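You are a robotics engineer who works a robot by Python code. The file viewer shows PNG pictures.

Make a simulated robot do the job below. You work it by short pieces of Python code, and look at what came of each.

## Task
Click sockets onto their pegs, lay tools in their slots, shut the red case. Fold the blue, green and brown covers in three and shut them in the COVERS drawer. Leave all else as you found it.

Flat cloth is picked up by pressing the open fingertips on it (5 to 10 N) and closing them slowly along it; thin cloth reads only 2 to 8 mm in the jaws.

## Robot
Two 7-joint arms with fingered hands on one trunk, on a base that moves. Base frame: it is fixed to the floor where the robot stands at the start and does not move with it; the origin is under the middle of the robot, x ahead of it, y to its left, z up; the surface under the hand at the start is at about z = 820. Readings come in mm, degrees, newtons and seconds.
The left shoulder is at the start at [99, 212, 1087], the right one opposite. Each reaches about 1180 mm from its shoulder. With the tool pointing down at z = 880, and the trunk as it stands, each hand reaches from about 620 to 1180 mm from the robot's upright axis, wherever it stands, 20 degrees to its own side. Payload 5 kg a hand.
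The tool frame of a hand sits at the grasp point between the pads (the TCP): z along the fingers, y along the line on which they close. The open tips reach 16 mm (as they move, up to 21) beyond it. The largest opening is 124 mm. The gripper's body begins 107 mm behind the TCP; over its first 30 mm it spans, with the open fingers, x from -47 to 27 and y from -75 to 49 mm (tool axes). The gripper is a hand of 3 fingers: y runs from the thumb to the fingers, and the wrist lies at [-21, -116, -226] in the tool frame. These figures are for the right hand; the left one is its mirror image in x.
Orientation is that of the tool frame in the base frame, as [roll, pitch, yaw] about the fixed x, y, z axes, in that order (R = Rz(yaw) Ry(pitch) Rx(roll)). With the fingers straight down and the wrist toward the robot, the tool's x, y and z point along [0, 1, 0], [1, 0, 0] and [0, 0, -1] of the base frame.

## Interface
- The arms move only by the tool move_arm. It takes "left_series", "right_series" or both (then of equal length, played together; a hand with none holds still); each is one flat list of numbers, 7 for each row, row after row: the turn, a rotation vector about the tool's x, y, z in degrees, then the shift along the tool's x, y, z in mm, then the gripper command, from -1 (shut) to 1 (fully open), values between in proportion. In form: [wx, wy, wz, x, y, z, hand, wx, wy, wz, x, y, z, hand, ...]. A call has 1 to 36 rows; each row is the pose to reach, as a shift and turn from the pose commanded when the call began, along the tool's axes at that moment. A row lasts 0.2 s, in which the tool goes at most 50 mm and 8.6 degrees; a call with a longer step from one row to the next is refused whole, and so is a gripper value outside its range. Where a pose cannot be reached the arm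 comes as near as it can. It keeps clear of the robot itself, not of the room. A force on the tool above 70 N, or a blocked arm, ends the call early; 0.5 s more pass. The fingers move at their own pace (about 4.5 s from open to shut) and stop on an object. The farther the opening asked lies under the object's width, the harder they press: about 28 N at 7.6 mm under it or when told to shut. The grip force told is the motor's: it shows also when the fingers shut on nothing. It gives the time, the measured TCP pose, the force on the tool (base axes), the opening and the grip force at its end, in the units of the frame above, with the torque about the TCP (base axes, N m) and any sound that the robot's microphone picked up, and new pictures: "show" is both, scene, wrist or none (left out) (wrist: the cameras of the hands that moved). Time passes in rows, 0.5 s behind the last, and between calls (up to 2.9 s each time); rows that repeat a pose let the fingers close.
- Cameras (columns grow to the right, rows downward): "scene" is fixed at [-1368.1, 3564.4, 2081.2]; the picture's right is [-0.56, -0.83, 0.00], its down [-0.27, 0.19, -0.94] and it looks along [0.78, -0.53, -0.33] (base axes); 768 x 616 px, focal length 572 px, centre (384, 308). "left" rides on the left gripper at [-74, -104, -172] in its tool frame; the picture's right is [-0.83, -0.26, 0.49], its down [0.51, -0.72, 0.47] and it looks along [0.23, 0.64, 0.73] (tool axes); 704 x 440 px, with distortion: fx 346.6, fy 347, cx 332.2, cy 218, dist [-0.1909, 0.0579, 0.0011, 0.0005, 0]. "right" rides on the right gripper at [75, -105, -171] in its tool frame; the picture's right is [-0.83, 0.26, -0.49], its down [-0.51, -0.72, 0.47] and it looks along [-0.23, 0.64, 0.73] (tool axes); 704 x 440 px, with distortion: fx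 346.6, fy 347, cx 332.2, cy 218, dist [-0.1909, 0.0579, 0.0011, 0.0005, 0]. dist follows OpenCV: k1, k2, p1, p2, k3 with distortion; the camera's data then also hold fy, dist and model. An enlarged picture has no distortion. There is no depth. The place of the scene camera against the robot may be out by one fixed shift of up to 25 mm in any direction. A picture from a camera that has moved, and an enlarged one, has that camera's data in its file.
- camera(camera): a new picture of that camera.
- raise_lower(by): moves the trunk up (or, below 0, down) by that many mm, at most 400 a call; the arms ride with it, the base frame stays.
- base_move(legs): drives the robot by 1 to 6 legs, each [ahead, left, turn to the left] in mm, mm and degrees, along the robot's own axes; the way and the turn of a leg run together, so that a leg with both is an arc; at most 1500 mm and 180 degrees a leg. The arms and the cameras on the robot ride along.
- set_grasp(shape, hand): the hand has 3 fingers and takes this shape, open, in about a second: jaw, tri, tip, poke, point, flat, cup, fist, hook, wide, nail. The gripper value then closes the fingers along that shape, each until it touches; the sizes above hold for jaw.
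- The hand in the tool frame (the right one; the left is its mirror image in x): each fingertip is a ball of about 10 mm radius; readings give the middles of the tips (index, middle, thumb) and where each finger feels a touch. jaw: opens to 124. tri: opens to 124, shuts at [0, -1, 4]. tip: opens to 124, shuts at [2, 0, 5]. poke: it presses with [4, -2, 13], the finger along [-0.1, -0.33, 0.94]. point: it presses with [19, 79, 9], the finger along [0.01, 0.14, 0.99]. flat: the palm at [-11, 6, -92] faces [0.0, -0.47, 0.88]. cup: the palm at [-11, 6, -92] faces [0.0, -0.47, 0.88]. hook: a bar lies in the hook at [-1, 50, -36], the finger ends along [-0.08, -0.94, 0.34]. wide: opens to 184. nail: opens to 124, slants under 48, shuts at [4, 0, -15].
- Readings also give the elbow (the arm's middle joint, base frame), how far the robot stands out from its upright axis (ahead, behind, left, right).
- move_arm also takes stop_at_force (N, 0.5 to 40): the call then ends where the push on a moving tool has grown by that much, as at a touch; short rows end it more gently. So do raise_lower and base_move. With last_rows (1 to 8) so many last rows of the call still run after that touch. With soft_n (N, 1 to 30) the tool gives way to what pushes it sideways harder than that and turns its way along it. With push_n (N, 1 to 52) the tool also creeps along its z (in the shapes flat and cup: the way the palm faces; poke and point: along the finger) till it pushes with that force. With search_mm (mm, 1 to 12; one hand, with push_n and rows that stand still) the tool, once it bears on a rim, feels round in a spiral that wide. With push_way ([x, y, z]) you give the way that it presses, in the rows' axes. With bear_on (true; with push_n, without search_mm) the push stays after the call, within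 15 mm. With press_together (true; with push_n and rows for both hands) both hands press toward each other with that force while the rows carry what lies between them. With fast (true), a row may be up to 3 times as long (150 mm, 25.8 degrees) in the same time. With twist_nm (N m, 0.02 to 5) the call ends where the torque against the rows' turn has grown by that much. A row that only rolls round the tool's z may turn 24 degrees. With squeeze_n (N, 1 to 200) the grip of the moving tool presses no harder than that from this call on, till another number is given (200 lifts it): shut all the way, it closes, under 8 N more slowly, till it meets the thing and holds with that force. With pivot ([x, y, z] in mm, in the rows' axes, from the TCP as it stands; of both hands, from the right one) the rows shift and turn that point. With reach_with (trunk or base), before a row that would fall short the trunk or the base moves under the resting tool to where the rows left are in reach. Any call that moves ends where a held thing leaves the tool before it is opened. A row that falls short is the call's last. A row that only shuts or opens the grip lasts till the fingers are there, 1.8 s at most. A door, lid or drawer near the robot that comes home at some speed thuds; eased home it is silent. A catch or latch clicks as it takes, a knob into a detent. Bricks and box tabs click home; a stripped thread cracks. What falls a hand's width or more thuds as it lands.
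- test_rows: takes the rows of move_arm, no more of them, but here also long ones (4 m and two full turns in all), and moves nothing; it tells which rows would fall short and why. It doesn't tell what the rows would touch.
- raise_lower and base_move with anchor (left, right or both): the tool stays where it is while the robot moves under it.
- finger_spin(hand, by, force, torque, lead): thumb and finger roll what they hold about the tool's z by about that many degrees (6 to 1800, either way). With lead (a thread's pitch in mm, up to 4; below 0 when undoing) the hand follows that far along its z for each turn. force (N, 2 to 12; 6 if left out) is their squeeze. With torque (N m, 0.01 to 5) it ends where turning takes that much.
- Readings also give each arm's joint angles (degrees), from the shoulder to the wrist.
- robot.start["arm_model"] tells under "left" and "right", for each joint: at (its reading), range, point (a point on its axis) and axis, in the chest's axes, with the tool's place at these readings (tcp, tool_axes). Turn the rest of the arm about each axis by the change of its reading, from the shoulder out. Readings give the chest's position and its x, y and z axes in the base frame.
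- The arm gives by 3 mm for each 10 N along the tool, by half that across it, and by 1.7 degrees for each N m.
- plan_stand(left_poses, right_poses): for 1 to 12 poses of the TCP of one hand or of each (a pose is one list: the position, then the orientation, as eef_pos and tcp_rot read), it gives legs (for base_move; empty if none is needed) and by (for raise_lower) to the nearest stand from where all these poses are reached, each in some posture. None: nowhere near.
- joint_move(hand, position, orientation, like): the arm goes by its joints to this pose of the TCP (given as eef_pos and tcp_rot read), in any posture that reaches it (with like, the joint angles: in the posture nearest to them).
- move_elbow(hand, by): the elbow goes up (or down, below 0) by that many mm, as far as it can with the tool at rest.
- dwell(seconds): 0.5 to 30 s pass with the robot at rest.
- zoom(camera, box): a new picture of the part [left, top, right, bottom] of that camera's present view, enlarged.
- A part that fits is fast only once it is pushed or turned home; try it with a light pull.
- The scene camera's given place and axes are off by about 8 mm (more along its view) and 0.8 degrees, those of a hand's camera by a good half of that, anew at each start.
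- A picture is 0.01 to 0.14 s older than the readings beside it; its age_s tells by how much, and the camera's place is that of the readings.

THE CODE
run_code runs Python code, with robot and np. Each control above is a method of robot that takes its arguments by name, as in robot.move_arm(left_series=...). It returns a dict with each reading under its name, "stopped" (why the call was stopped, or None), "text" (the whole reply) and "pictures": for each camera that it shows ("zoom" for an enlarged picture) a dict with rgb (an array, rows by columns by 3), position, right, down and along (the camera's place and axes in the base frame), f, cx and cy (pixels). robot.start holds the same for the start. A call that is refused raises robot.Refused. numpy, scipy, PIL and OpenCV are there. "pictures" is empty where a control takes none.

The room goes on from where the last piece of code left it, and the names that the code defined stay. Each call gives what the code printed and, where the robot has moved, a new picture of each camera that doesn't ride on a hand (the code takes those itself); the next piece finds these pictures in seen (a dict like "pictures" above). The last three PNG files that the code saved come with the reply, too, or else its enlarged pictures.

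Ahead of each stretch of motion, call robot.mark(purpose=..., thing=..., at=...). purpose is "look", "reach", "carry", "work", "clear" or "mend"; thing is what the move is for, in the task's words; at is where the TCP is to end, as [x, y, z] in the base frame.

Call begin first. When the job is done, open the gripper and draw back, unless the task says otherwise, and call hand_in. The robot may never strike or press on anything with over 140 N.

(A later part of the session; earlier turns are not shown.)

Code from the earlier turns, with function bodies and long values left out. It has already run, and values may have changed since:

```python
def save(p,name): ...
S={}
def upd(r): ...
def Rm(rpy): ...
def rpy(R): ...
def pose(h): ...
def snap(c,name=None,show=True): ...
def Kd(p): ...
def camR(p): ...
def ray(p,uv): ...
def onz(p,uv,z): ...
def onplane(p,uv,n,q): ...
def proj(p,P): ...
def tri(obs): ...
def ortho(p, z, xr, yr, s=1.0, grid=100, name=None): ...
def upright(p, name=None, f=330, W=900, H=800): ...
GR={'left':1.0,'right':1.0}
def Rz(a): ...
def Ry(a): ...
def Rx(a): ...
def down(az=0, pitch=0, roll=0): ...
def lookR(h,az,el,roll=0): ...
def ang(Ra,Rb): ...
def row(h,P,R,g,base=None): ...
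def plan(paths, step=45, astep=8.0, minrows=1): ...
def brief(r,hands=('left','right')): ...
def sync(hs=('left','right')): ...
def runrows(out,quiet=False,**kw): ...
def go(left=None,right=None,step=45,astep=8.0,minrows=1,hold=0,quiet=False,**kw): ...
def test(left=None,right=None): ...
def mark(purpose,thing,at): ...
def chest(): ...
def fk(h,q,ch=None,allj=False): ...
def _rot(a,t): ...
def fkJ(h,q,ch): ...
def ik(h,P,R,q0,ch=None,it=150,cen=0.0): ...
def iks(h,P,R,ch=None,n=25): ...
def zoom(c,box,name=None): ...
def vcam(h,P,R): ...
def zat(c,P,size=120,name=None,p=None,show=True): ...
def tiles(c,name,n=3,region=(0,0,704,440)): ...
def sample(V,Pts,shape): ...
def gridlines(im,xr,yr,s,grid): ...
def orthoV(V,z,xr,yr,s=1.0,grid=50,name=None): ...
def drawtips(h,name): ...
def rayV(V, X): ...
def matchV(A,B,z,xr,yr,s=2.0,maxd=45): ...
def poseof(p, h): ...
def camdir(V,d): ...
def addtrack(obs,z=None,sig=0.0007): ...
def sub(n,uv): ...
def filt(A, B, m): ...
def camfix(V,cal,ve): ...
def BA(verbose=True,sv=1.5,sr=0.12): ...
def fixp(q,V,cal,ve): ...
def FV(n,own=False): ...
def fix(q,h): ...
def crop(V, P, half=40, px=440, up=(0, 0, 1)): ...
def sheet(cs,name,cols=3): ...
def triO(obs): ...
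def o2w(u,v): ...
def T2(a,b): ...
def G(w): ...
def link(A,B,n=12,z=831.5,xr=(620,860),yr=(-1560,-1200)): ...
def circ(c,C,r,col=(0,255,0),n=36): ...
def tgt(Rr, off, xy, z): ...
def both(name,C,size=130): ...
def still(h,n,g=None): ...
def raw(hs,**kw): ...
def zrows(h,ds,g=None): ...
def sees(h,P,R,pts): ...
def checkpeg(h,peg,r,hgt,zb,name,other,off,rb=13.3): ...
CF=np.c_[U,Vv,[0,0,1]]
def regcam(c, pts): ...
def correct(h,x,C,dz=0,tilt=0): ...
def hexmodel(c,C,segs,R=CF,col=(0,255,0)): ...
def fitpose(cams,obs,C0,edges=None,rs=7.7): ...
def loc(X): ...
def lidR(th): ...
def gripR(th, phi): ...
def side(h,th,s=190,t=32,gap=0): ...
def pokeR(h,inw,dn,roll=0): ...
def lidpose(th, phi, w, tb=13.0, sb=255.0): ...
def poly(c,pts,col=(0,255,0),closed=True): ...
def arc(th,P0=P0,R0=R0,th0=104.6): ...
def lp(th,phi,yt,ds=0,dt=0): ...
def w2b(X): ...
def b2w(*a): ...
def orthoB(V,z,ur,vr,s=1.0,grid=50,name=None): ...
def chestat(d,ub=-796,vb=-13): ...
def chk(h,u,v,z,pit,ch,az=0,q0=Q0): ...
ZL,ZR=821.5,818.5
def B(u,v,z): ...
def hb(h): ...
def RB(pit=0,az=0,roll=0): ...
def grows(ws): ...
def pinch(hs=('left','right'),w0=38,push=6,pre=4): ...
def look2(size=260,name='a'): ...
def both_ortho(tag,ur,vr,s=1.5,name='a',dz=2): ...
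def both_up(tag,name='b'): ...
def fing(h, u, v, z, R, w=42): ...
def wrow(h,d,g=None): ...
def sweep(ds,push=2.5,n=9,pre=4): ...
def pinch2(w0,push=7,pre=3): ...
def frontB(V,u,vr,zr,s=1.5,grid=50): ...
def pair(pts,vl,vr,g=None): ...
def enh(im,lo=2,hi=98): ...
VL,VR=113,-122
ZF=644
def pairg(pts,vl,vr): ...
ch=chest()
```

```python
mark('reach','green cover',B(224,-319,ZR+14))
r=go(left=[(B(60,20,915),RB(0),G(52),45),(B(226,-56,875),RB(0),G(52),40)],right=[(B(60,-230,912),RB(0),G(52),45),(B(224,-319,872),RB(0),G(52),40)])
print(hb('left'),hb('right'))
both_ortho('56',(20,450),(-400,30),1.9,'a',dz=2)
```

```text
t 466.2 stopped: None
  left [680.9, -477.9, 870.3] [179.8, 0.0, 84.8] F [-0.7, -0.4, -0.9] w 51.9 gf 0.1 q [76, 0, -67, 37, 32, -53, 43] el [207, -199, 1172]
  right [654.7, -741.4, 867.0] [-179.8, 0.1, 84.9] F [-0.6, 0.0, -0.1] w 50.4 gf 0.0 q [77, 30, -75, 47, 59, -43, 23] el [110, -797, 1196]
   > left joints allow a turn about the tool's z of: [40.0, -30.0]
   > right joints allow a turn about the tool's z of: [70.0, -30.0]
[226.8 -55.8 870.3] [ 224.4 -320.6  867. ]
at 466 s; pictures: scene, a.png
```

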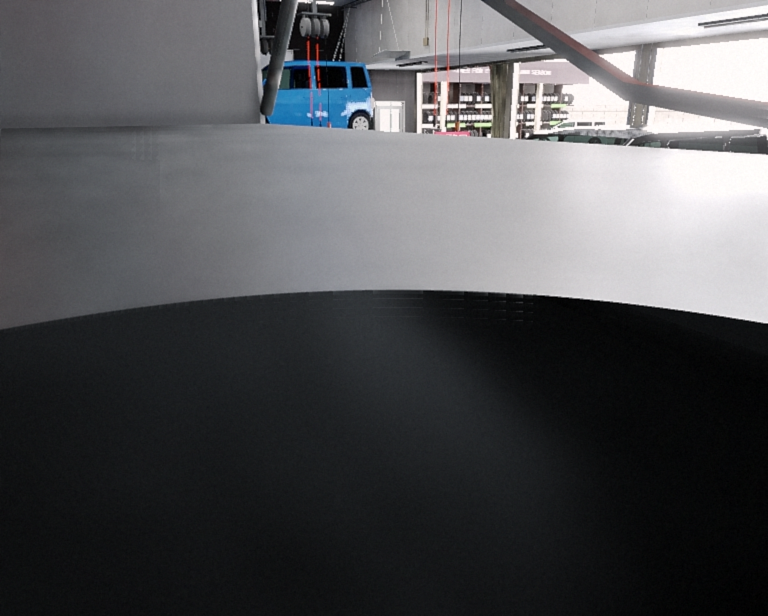

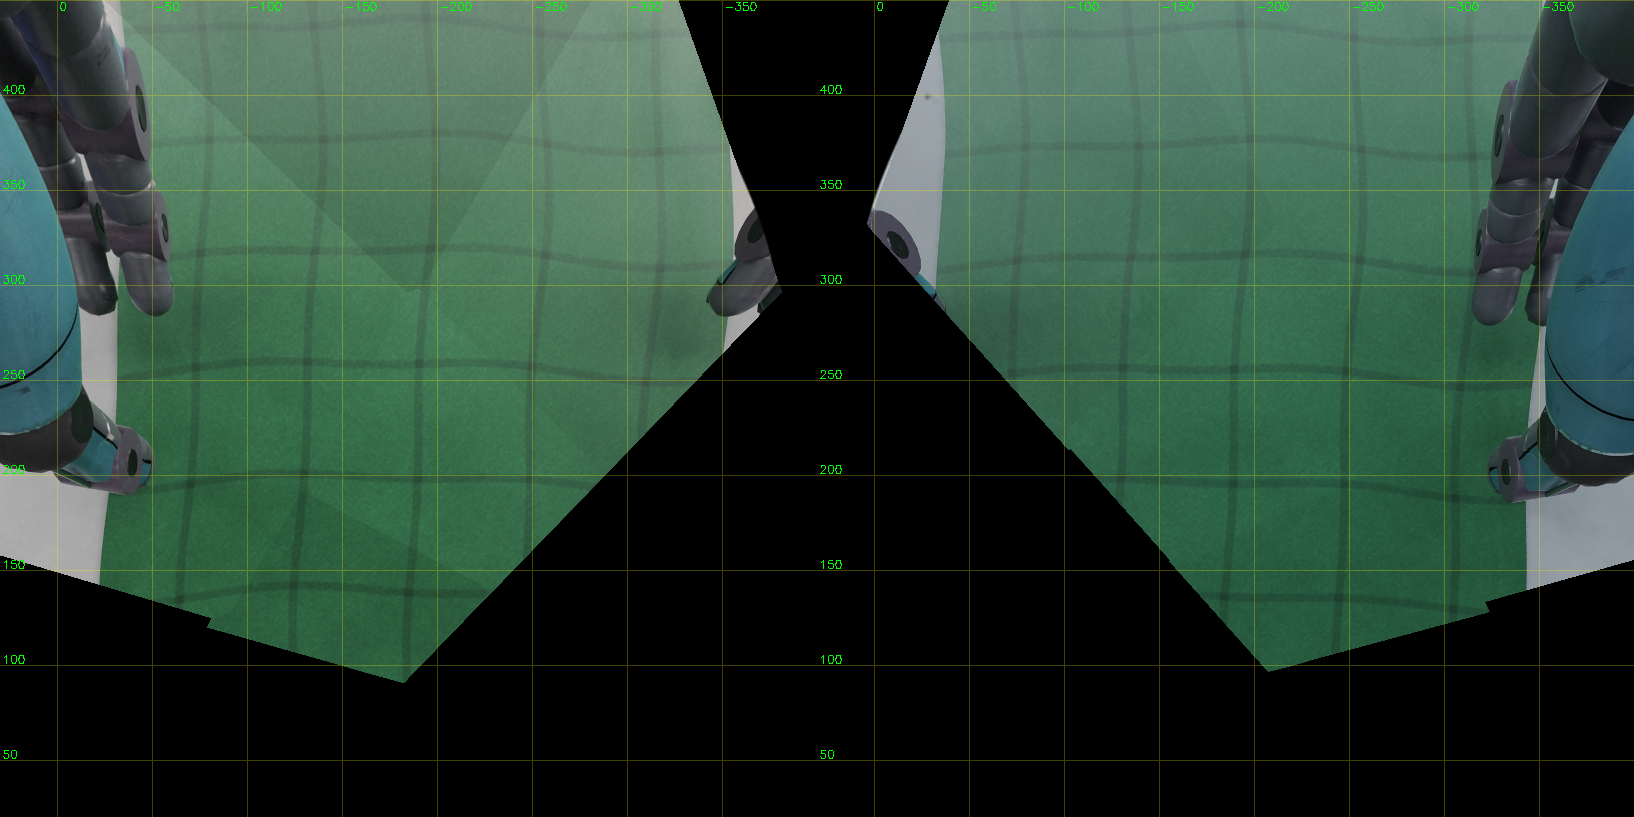

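```python
r=go(left=[(B(229,-60,ZL+26),RB(0),G(52),20)],right=[(B(222,-317,ZR+26),RB(0),G(52),20)],squeeze_n=200)
print(hb('left'),hb('right'))
r=pinch2({'left':52,'right':52},push=6)
look2(260,'a')
```

```text
t 467.9 stopped: None
  left [682.1, -481.8, 843.0] [179.8, -0.1, 84.8] F [-0.7, -0.6, -0.8] w 51.9 gf 0.0 q [76, -2, -71, 30, 36, -48, 43] el [204, -222, 1176]
  right [652.4, -738.7, 840.1] [-179.8, 0.2, 84.9] F [-0.4, 0.3, -0.3] w 50.4 gf 0.1 q [76, 29, -75, 44, 59, -41, 22] el [111, -786, 1184]
   > left joints allow a turn about the tool's z of: [30.0, -20.0]
   > right joints allow a turn about the tool's z of: [70.0, -30.0]
[228.4 -59.5 843. ] [ 221.8 -318.1  840.1]
t 469.0 stopped: None
  left [682.6, -481.7, 836.4] [179.7, -0.1, 84.8] F [0.2, -0.9, 3.6] w 52.1 gf 0.1 q [76, -3, -71, 28, 36, -47, 42] el [202, -229, 1175]
  right [652.2, -738.8, 833.9] [180.0, 0.2, 84.9] F [-0.4, -0.1, 3.5] w 50.9 gf 0.0 q [75, 28, -75, 43, 59, -40, 22] el [111, -782, 1181]
   > left_mean force: [-0.33, -0.54, 0.38]
   > right_mean force: [-0.45, 0.07, 1.01]
   > left joints allow a turn about the tool's z of: [20.0, -20.0]
   > right joints allow a turn about the tool's z of: [60.0, -30.0]
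t 470.4 stopped: stopped in row 2 (right hand): the held thing left the tool; the commanded pose is now the measured one
  left [681.5, -481.3, 835.1] [179.7, 0.0, 84.8] F [-0.4, -1.0, 1.5] w 19.2 gf 12.9 q [76, -3, -71, 28, 36, -47, 42] el [202, -230, 1175]
  right [652.1, -738.2, 834.6] [179.9, 0.1, 84.9] F [-2.2, 0.8, 7.3] w 35.1 gf 0.0 q [75, 28, -75, 44, 59, -40, 22] el [111, -783, 1181]
   > left_mean force: [-0.58, -0.87, 2.92]
   > right_mean force: [0.13, 0.39, 3.16]
   > right_touch: [[13.9, 36.2, 17.5], -, -]
   > left joints allow a turn about the tool's z of: [20.0, -20.0]
   > right joints allow a turn about the tool's z of: [60.0, -30.0]
   > stopped in row 2 (right hand): the held thing left the tool; the commanded pose is now the measured one
left [227.7 -59.1 835.1] [[-8.0, 13.0, 2.6], [16.2, 17.3, 2.7], [-0.9, -8.4, -0.1]]
right [ 221.5 -317.6  834.6] [[8.4, 33.7, 5.8], [-15.3, 27.5, 5.1], [0.7, -32.3, 4.1]]
at 472 s; pictures: scene, a.png
```

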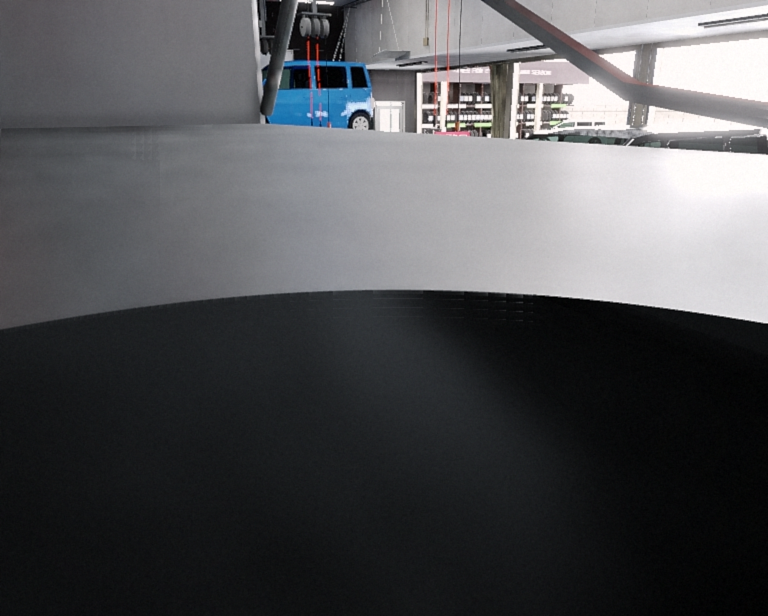

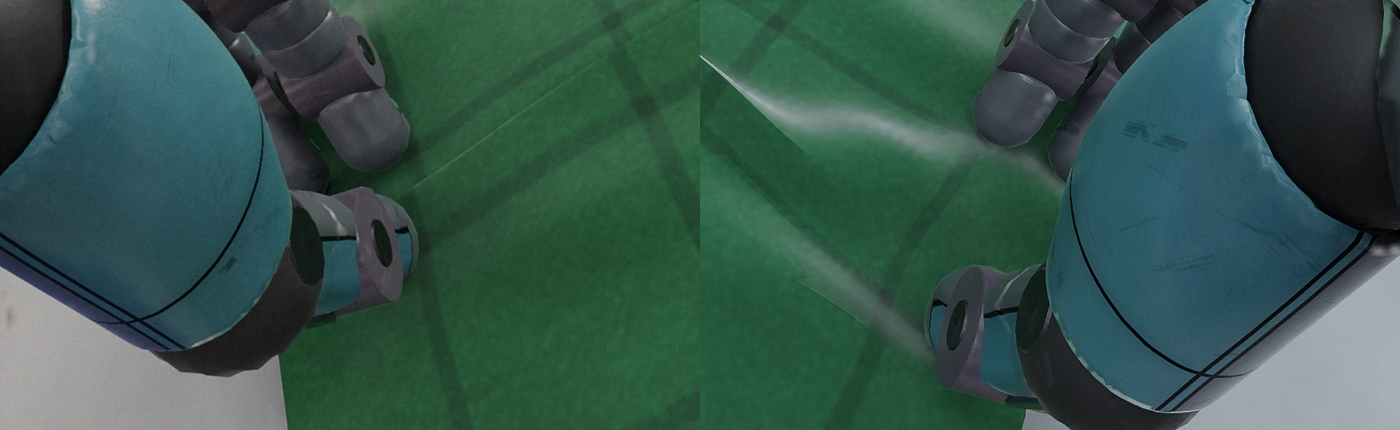

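```python
tiles('left','L57',3);tiles('right','R57',3);both_up('57')
sheet([crop(FV('L57',True),B(225,-130,825),110,800),crop(FV('R57',True),B(225,-230,822),130,800)],'a',2)
```

```text
at 472 s; pictures: b.png, a.png
```

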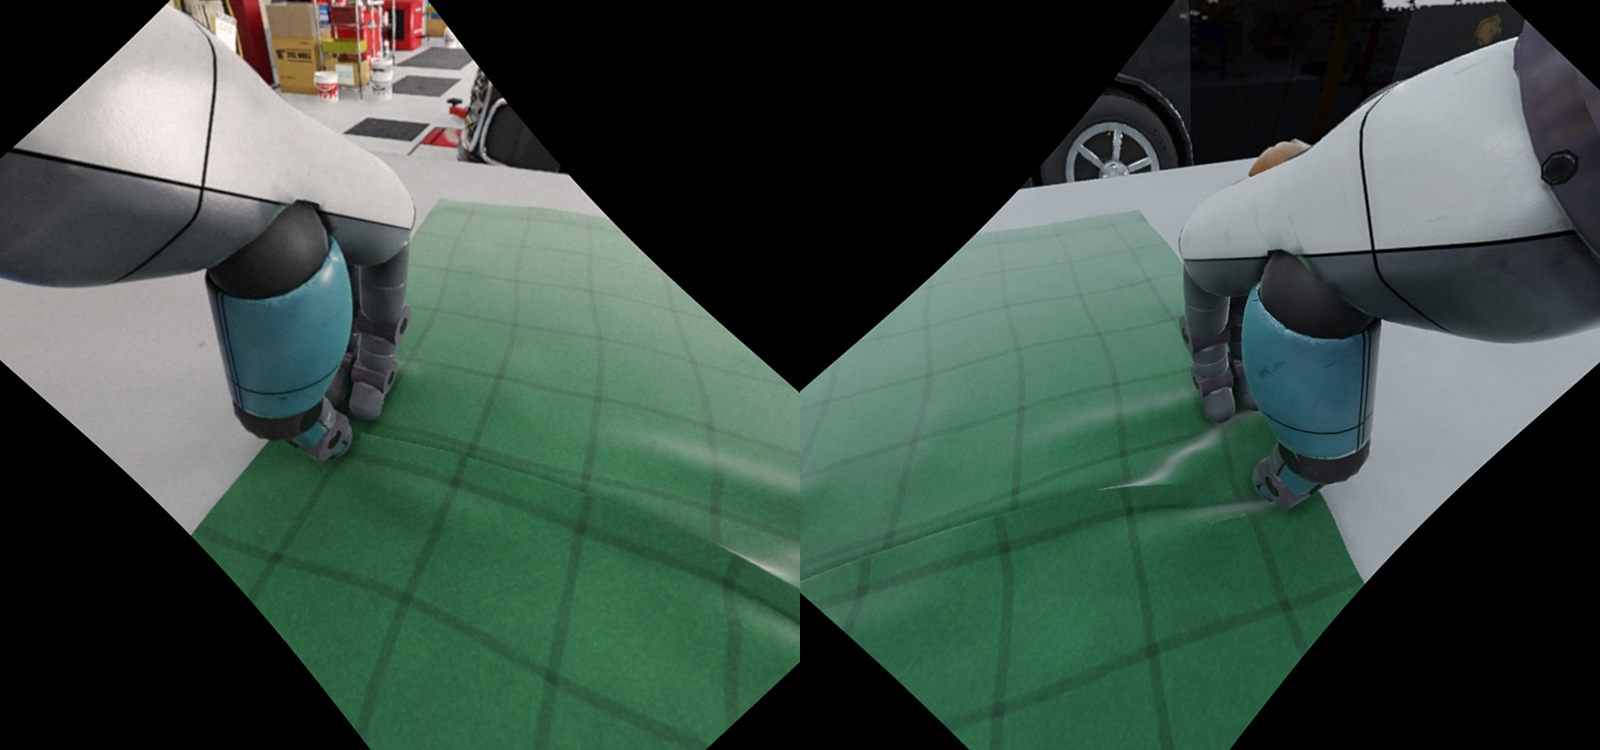

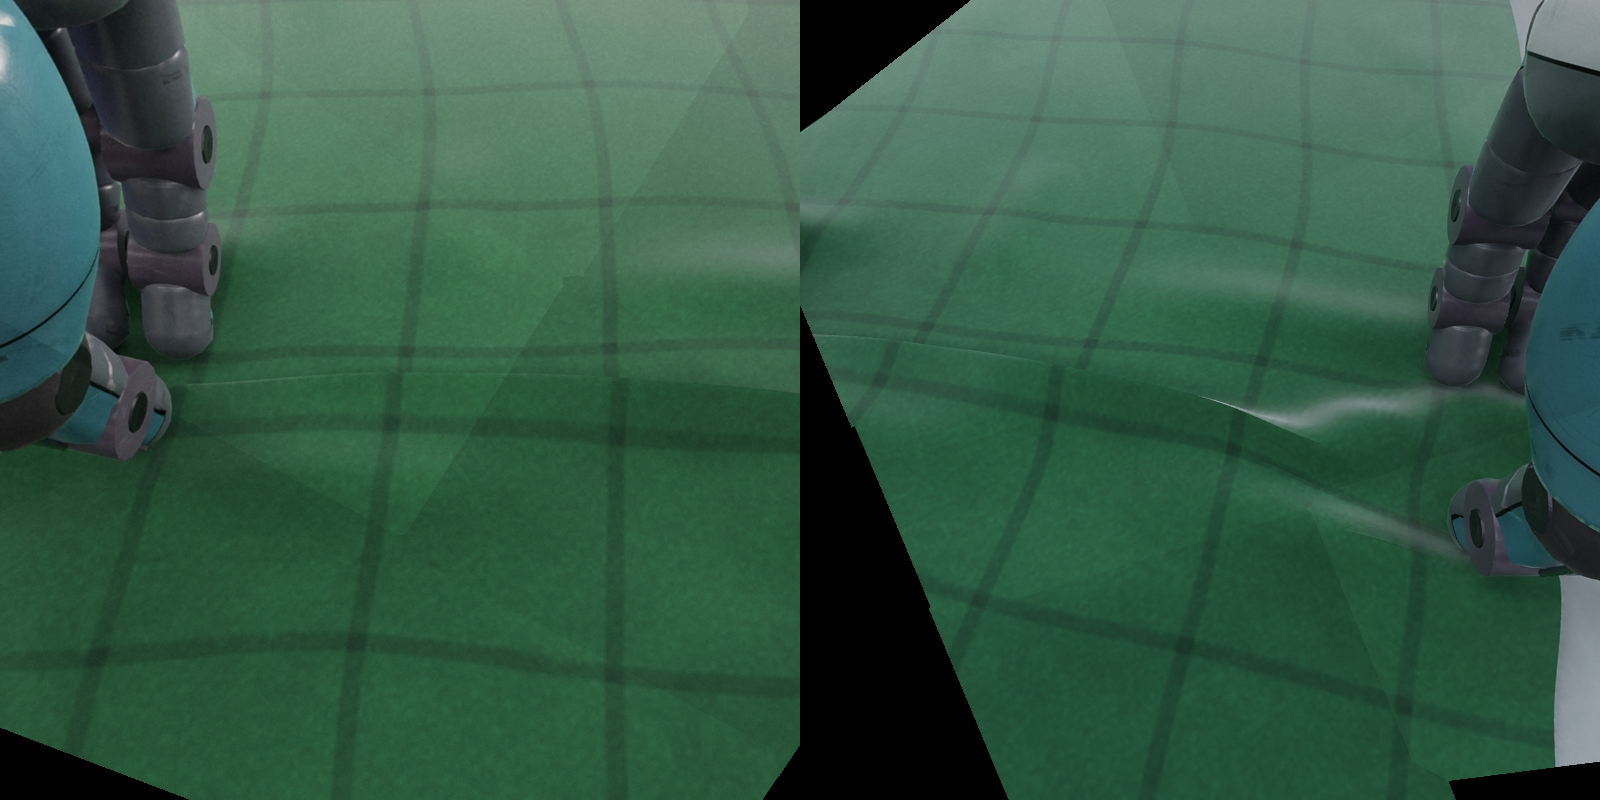

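```python
r=raw(['left','right'],left_series=grows([14,14,0,0]),right_series=grows([38,38,0,0]),push_n=4,squeeze_n=200)
for h in('left','right'): print(h,hb(h),S[h+'_fingertips'])
look2(260,'a')
```

```text
t 474.6 stopped: None
  left [681.7, -482.1, 837.3] [179.8, 0.0, 84.7] F [-1.2, -1.2, 3.1] w 0.0 gf 28.4 q [76, -3, -71, 28, 36, -47, 42] el [202, -229, 1175]
  right [652.0, -737.9, 835.0] [-179.9, 0.1, 85.0] F [-0.7, 1.6, 4.4] w 0.0 gf 27.8 q [75, 28, -74, 44, 59, -40, 22] el [112, -783, 1181]
   > left_mean force: [-1.14, -0.78, 4.01]
   > right_mean force: [-0.69, 0.55, 4.18]
   > left joints allow a turn about the tool's z of: [20.0, -20.0]
   > right joints allow a turn about the tool's z of: [60.0, -30.0]
left [228.  -59.9 837.3] [[-10.0, 2.7, 4.9], [16.1, -0.3, 4.3], [2.2, -4.4, 2.9]]
right [ 221.4 -317.3  835. ] [[9.2, 4.2, 5.9], [-15.9, 2.8, 3.1], [-0.8, -12.3, 4.3]]
at 475 s; pictures: scene, a.png
```

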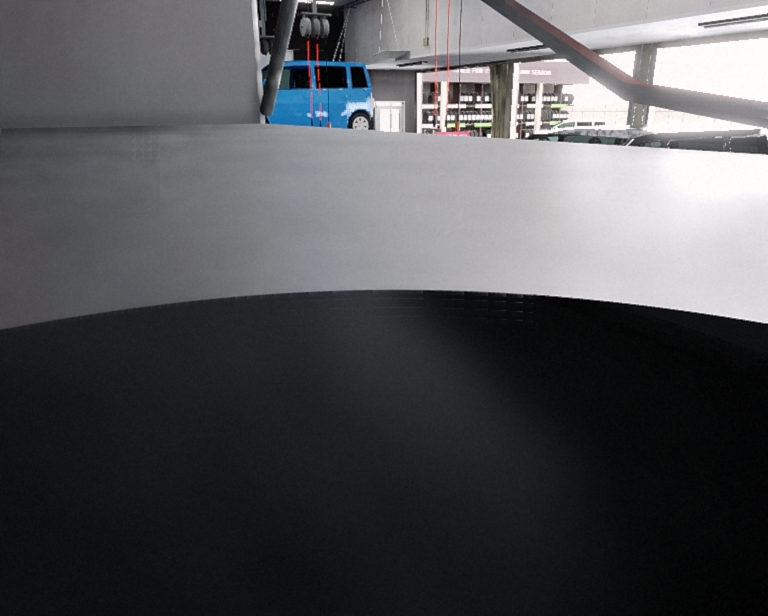

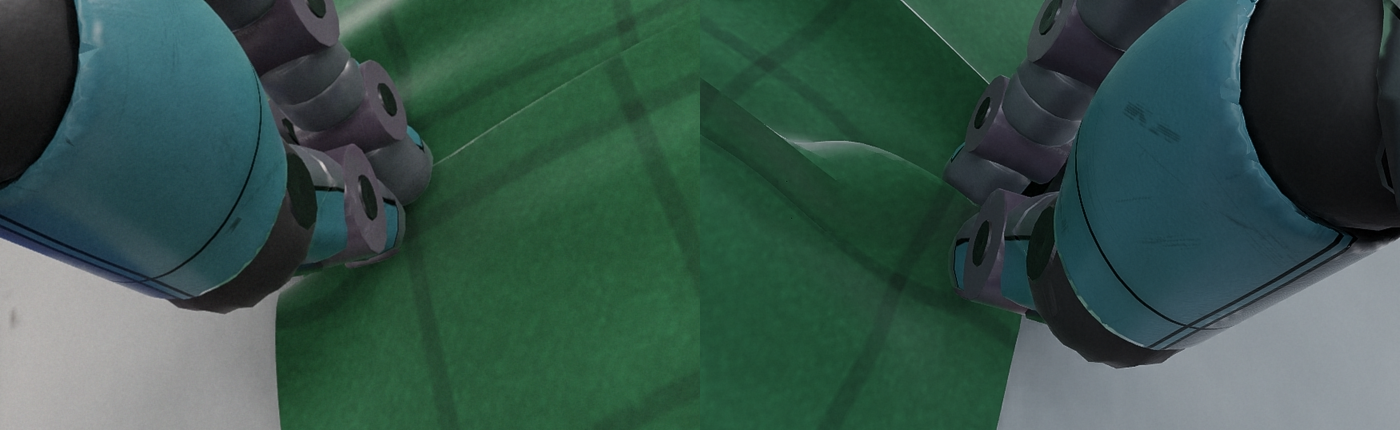

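```python
GR['left']=GR['right']=-1
mark('mend','green cover',B(233,-60,ZL+14))
r=go(left=[(B(228,-60,ZL+34),RB(0),-1,10),(B(233,-60,ZL+36),RB(0),G(58),0.55)])
r=go(left=[(B(233,-60,ZL+25),RB(0),G(58),11)])
print(hb('left'),S['left_gripper_width'])
tiles('left','L58',3)
sheet([crop(FV('L58',True),B(230,-90,825),90,800),orthoB(FV('L58',True),ZL+3,(130,330),(-200,0),4,20)],'a',2)
```

```text
t 478.8 stopped: None
  left [687.3, -482.1, 854.8] [179.8, 0.0, 84.8] F [-0.7, -0.4, -0.6] w 56.0 gf 0.0 q [79, -2, -79, 28, 44, -46, 44] el [211, -224, 1195]
   > left joints allow a turn about the tool's z of: [20.0, -20.0]
t 480.2 stopped: None
  left [687.3, -481.8, 844.0] [179.8, 0.0, 84.8] F [-0.5, 0.0, -1.0] w 56.0 gf 0.1 q [79, -4, -79, 26, 44, -45, 43] el [208, -234, 1192]
   > left joints allow a turn about the tool's z of: [20.0, -10.0]
[233.5 -59.1 844. ] 56.0
at 480 s; pictures: scene, a.png
```

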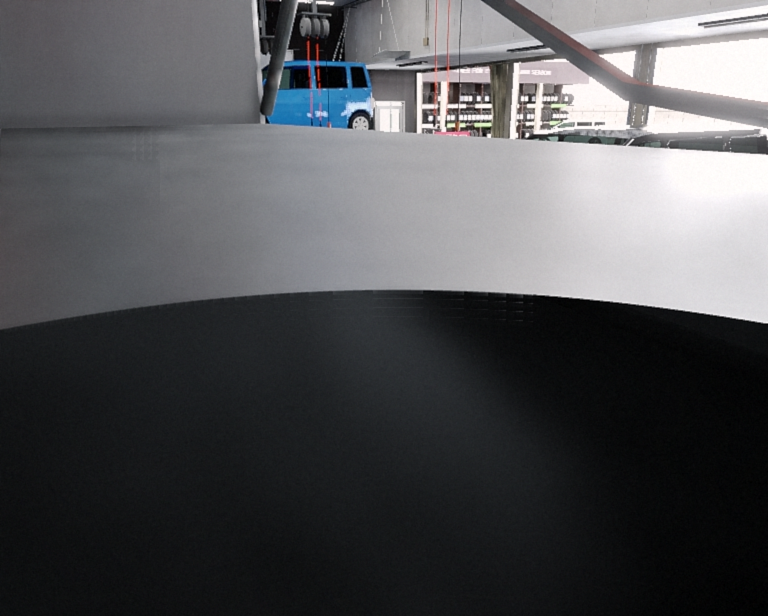

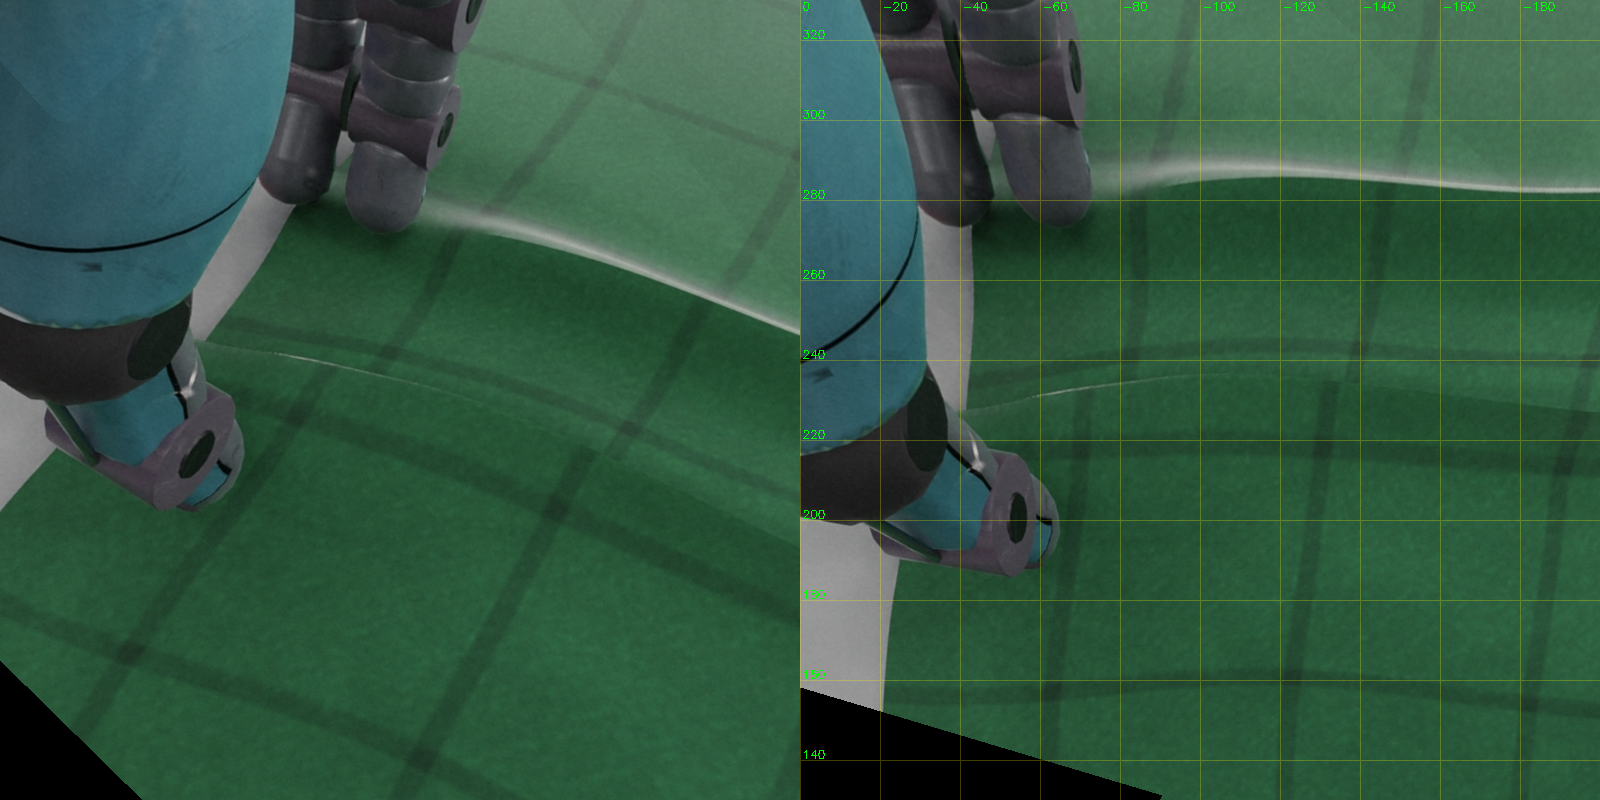

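```python
r=go(left=[(B(232,-70,ZL+22),RB(0),G(58),12)])
r=raw(['left'],left_series=grows([58,58,58]),push_n=7)
r=raw(['left'],left_series=grows([0,0]),push_n=7);GR['left']=-1
print(hb('left'),S['left_fingertips'])
look2(260,'a')
```

```text
t 481.0 stopped: None
  left [685.8, -492.1, 841.1] [179.8, 0.0, 84.8] F [-0.7, -0.3, -0.6] w 56.0 gf 0.1 q [79, -6, -79, 23, 44, -44, 42] el [204, -250, 1193]
   > left joints allow a turn about the tool's z of: [20.0, -10.0]
t 482.2 stopped: None
  left [686.3, -492.4, 836.4] [179.5, 0.0, 84.7] F [-1.0, -0.2, 8.2] w 58.5 gf 0.0 q [79, -7, -78, 20, 44, -43, 41] el [201, -259, 1192]
   > left_mean force: [-0.57, -0.05, 3.9]
   > left_touch: [[-13.1, 41.0, 15.5], -, [-5.1, -46.1, 16.2]]
   > right_mean force: [-0.01, 0.16, 5.06]
   > left joints allow a turn about the tool's z of: [20.0, -10.0]
t 485.7 stopped: None
  left [686.2, -492.2, 837.7] [179.8, 0.0, 84.8] F [-0.5, 0.2, 7.1] w 0.0 gf 27.8 q [79, -7, -78, 20, 45, -43, 41] el [201, -260, 1193]
   > left_mean force: [-1.24, -0.42, 7.03]
   > right_mean force: [-0.09, 0.2, 4.46]
   > left joints allow a turn about the tool's z of: [20.0, -10.0]
[233.4 -69.5 837.7] [[-8.9, 4.9, 5.0], [14.9, 3.0, 4.9], [-0.3, -16.0, 3.3]]
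at 486 s; pictures: scene, a.png
```

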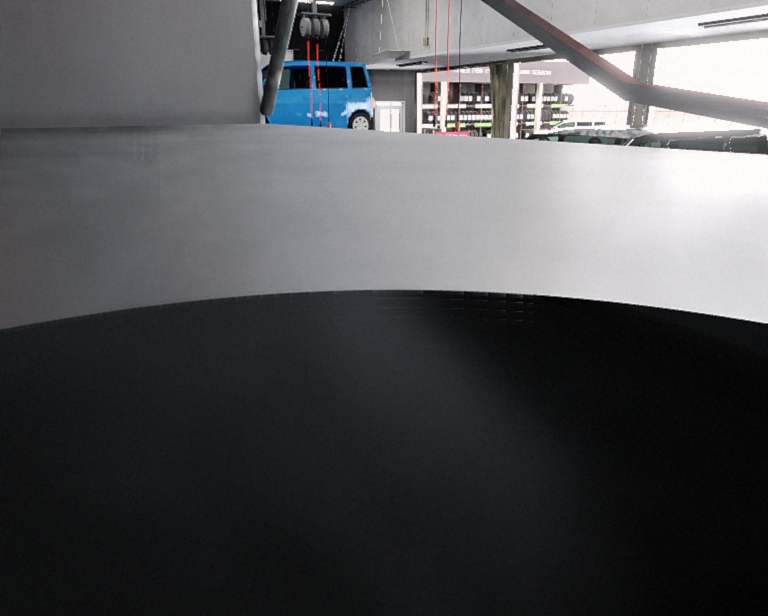

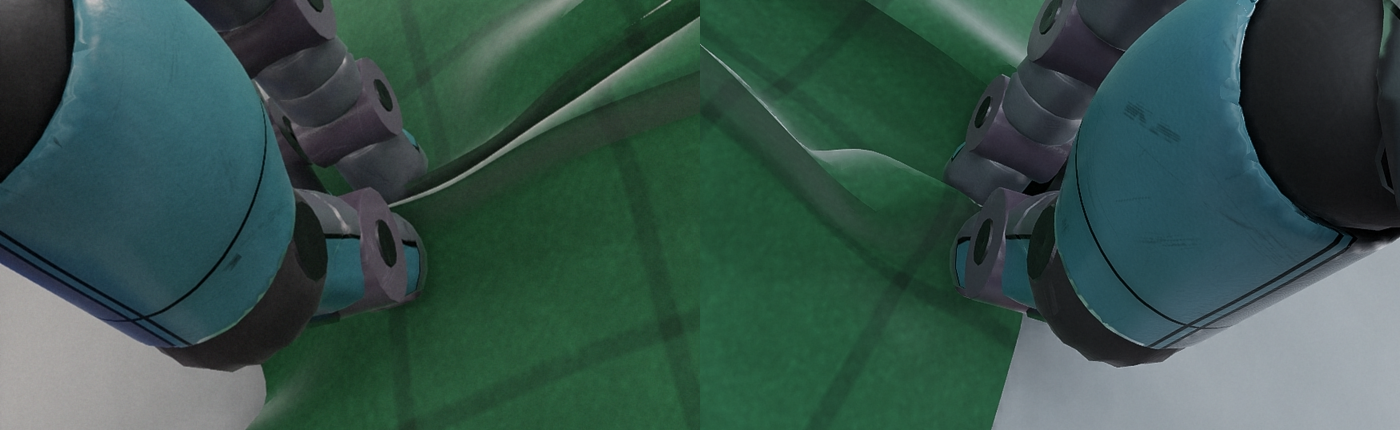

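```python
mark('work','green cover',B(66,-318,849))
r=go(left=[(B(232,-69,862),RB(0),None,10),(B(240,-68,940),RB(0),None,20),(B(258,-68,1020),RB(0),None,20)],right=[(B(223,-317,859),RB(0),None,10),(B(236,-317,937),RB(0),None,20),(B(256,-317,1017),RB(0),None,20)])
for h in('left','right'): print(h,hb(h),S[h+'_fingertips'])
tiles('left','L59',3);tiles('right','R59',3);both_up('59');look2(300,'a')
```

```text
t 489.7 stopped: None
  left [710.1, -492.2, 1015.1] [-179.8, 0.1, 84.8] F [-0.9, -0.4, -1.0] w 0.0 gf 28.0 q [88, 0, -75, 36, 47, -59, 41] el [236, -205, 1266]
  right [687.2, -741.6, 1014.4] [-179.8, 0.2, 84.8] F [-0.6, 0.1, -0.3] w 0.0 gf 28.1 q [86, 30, -72, 48, 61, -54, 20] el [130, -799, 1260]
   > left joints allow a turn about the tool's z of: [40.0, -30.0]
   > right joints allow a turn about the tool's z of: [70.0, -40.0]
left [ 257.2  -67.4 1015.1] [[-7.8, 3.9, 4.7], [16.9, 1.8, 5.0], [-0.3, -16.0, 3.3]]
right [ 256.8 -317.8 1014.4] [[9.9, 6.1, 6.3], [-15.7, -0.7, 1.1], [-1.3, -8.9, 2.2]]
at 490 s; pictures: scene, b.png, a.png
```

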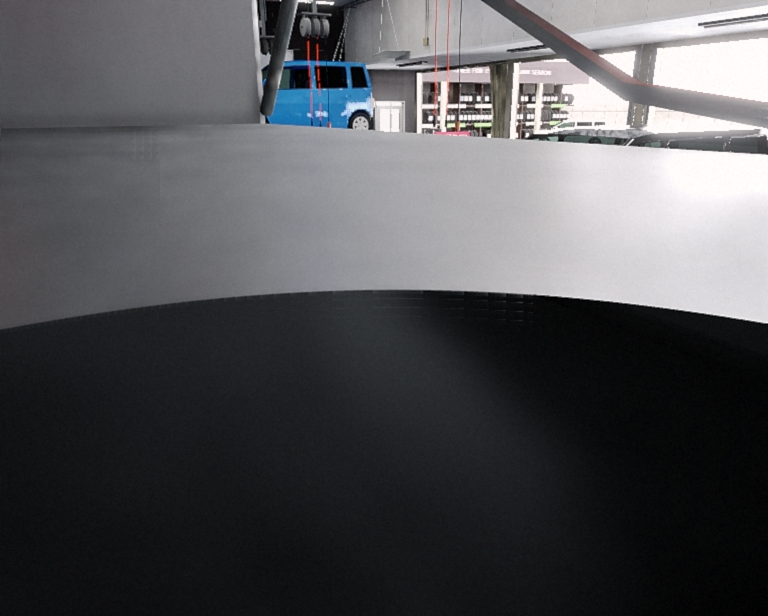

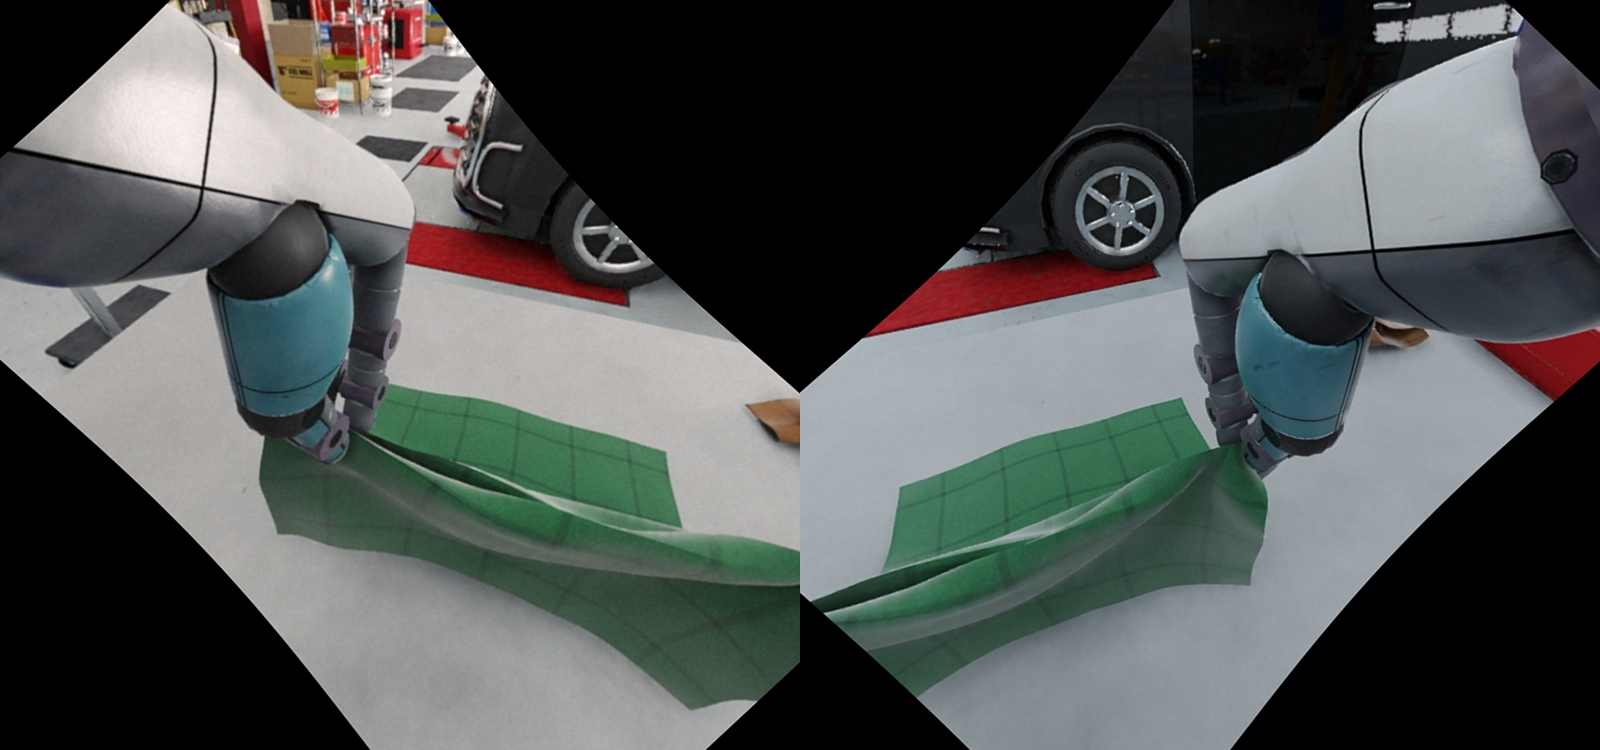

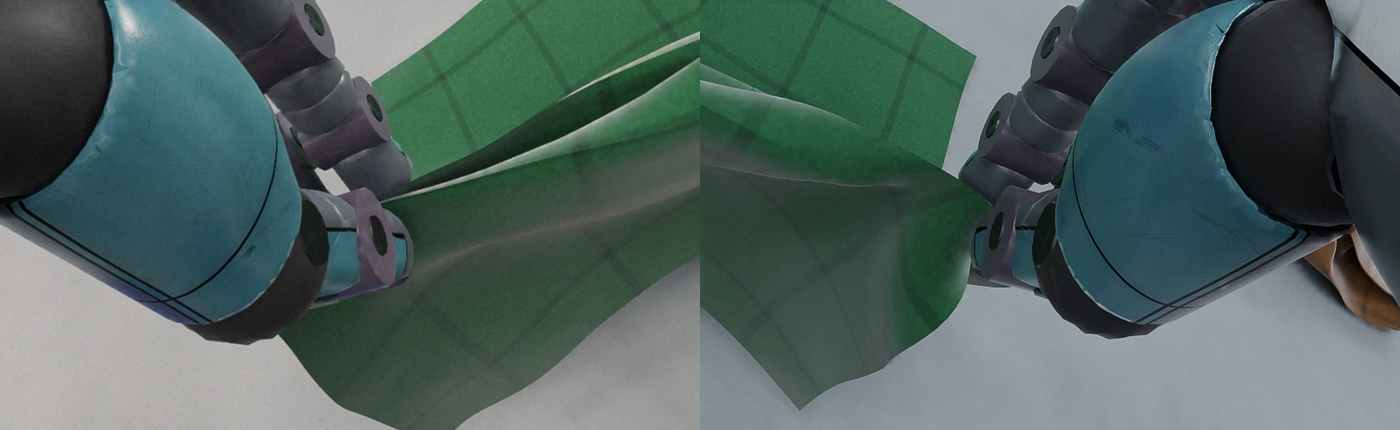

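```python
uL=upright(FV('L59',True)['p'],f=380,W=800,H=750);uR=upright(FV('R59',True)['p'],f=380,W=800,H=750)
X,e=tri([(uL,(692,708)),(uR,(450,584))]);print('right corner',w2b(X),e)
for nm,p,uv in(('left corner',uL,(279,533)),('far r',uL,(666,452)),('far l',uR,(100,487)),('far r',uR,(382,399))):
    print(nm,w2b(onz(p,uv,822)),w2b(onplane(p,uv,CF[:,0],B(250,0,0))))
```

```text
right corner [ 222.2 -315.2  856.4] [1.0, 1.0]
left corner [236.5  10.3 822. ] [250.   34.7 763.3]
far r [ 454.2 -337.6  822. ] [ 250.  -203.5 1066.8]
far l [438.7 -21.3 822. ] [ 250.  -172.3 1067. ]
far r [ 447.5 -333.9  822. ] [ 250.  -275.9 1070.7]
at 490 s; pictures: none, as the robot has not moved
```

```python
VL,VR=-67,-317
r=go(**pair([(257,984,0,16),(215,955,8,20),(130,900,24,22),(70,860,34,20),(48,851,36,12)],VL,VR))
for h in('left','right'): print(h,hb(h),S[h+'_fingertips'])
tiles('left','L60',3);tiles('right','R60',3);both_up('60')
```

```text
t 494.1 stopped: None
  left [500.1, -472.9, 848.7] [144.3, 0.0, 84.7] F [-1.6, 0.0, 0.7] w 0.0 gf 28.2 q [64, 21, -90, 88, -21, -69, 98] el [151, -24, 1088]
  right [478.9, -722.3, 847.8] [143.9, 0.2, 85.0] F [-0.3, 0.1, 0.0] w 0.0 gf 28.0 q [38, 50, -52, 94, -26, -34, 87] el [-131, -913, 1079]
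   > left joints allow a turn about the tool's z of: [350.0, -150.0]
   > right joints allow a turn about the tool's z of: [280.0, -300.0]
left [ 46.3 -67.  848.7] [[-7.8, 3.9, 4.7], [16.9, 1.8, 5.0], [0.2, -15.3, 4.0]]
right [  47.6 -317.3  847.8] [[9.9, 6.1, 6.3], [-15.7, -0.7, 1.1], [-1.3, -8.9, 2.2]]
at 508 s; pictures: scene, b.png
```

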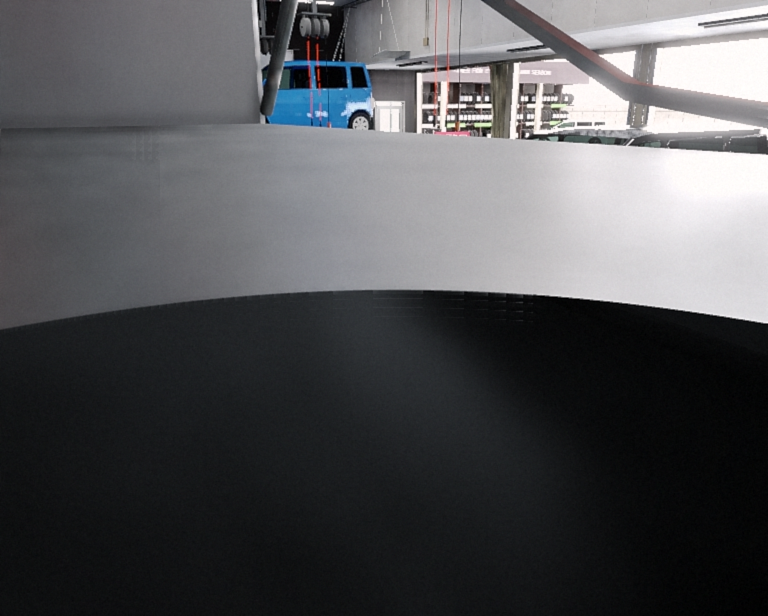

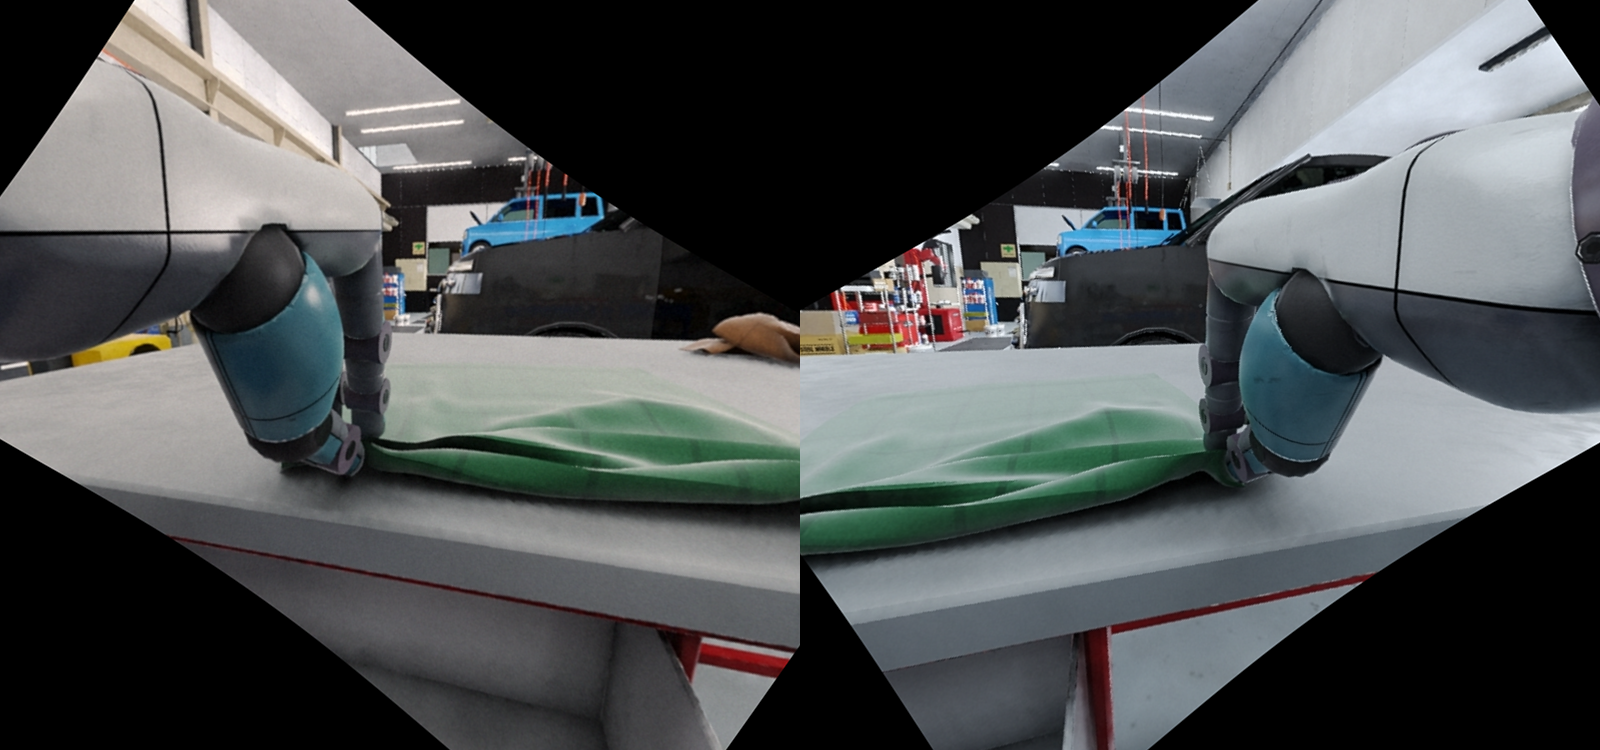

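```python
mark('clear','green cover',B(10,VR,960))
r=go(**pairg([(46,853,36,14,1.2),(40,856,36,30,2.5),(12,860,36,38,9),(-28,880,30,44,14),(0,955,2,54,25)],VL,VR))
print(hb('left'),hb('right'))
both_ortho('61',(0,450),(-400,30),1.9,'a',dz=4);both_up('61')
```

```text
t 514.3 stopped: None
  left [454.2, -467.9, 951.5] [178.2, 0.2, 85.0] F [-1.0, -0.5, -1.2] w 53.6 gf 0.1 q [74, 23, -78, 96, 29, -81, 73] el [195, -15, 1163]
  right [432.9, -718.0, 950.3] [178.3, 0.2, 84.6] F [-0.5, 0.1, -0.2] w 50.9 gf 0.1 q [64, 58, -64, 103, 42, -60, 50] el [-68, -957, 1204]
   > left joints allow a turn about the tool's z of: [220.0, -110.0]
   > right joints allow a turn about the tool's z of: [130.0, -200.0]
[  0.1 -66.2 951.5] [   1.4 -317.2  950.3]
at 514 s; pictures: scene, a.png, b.png
```

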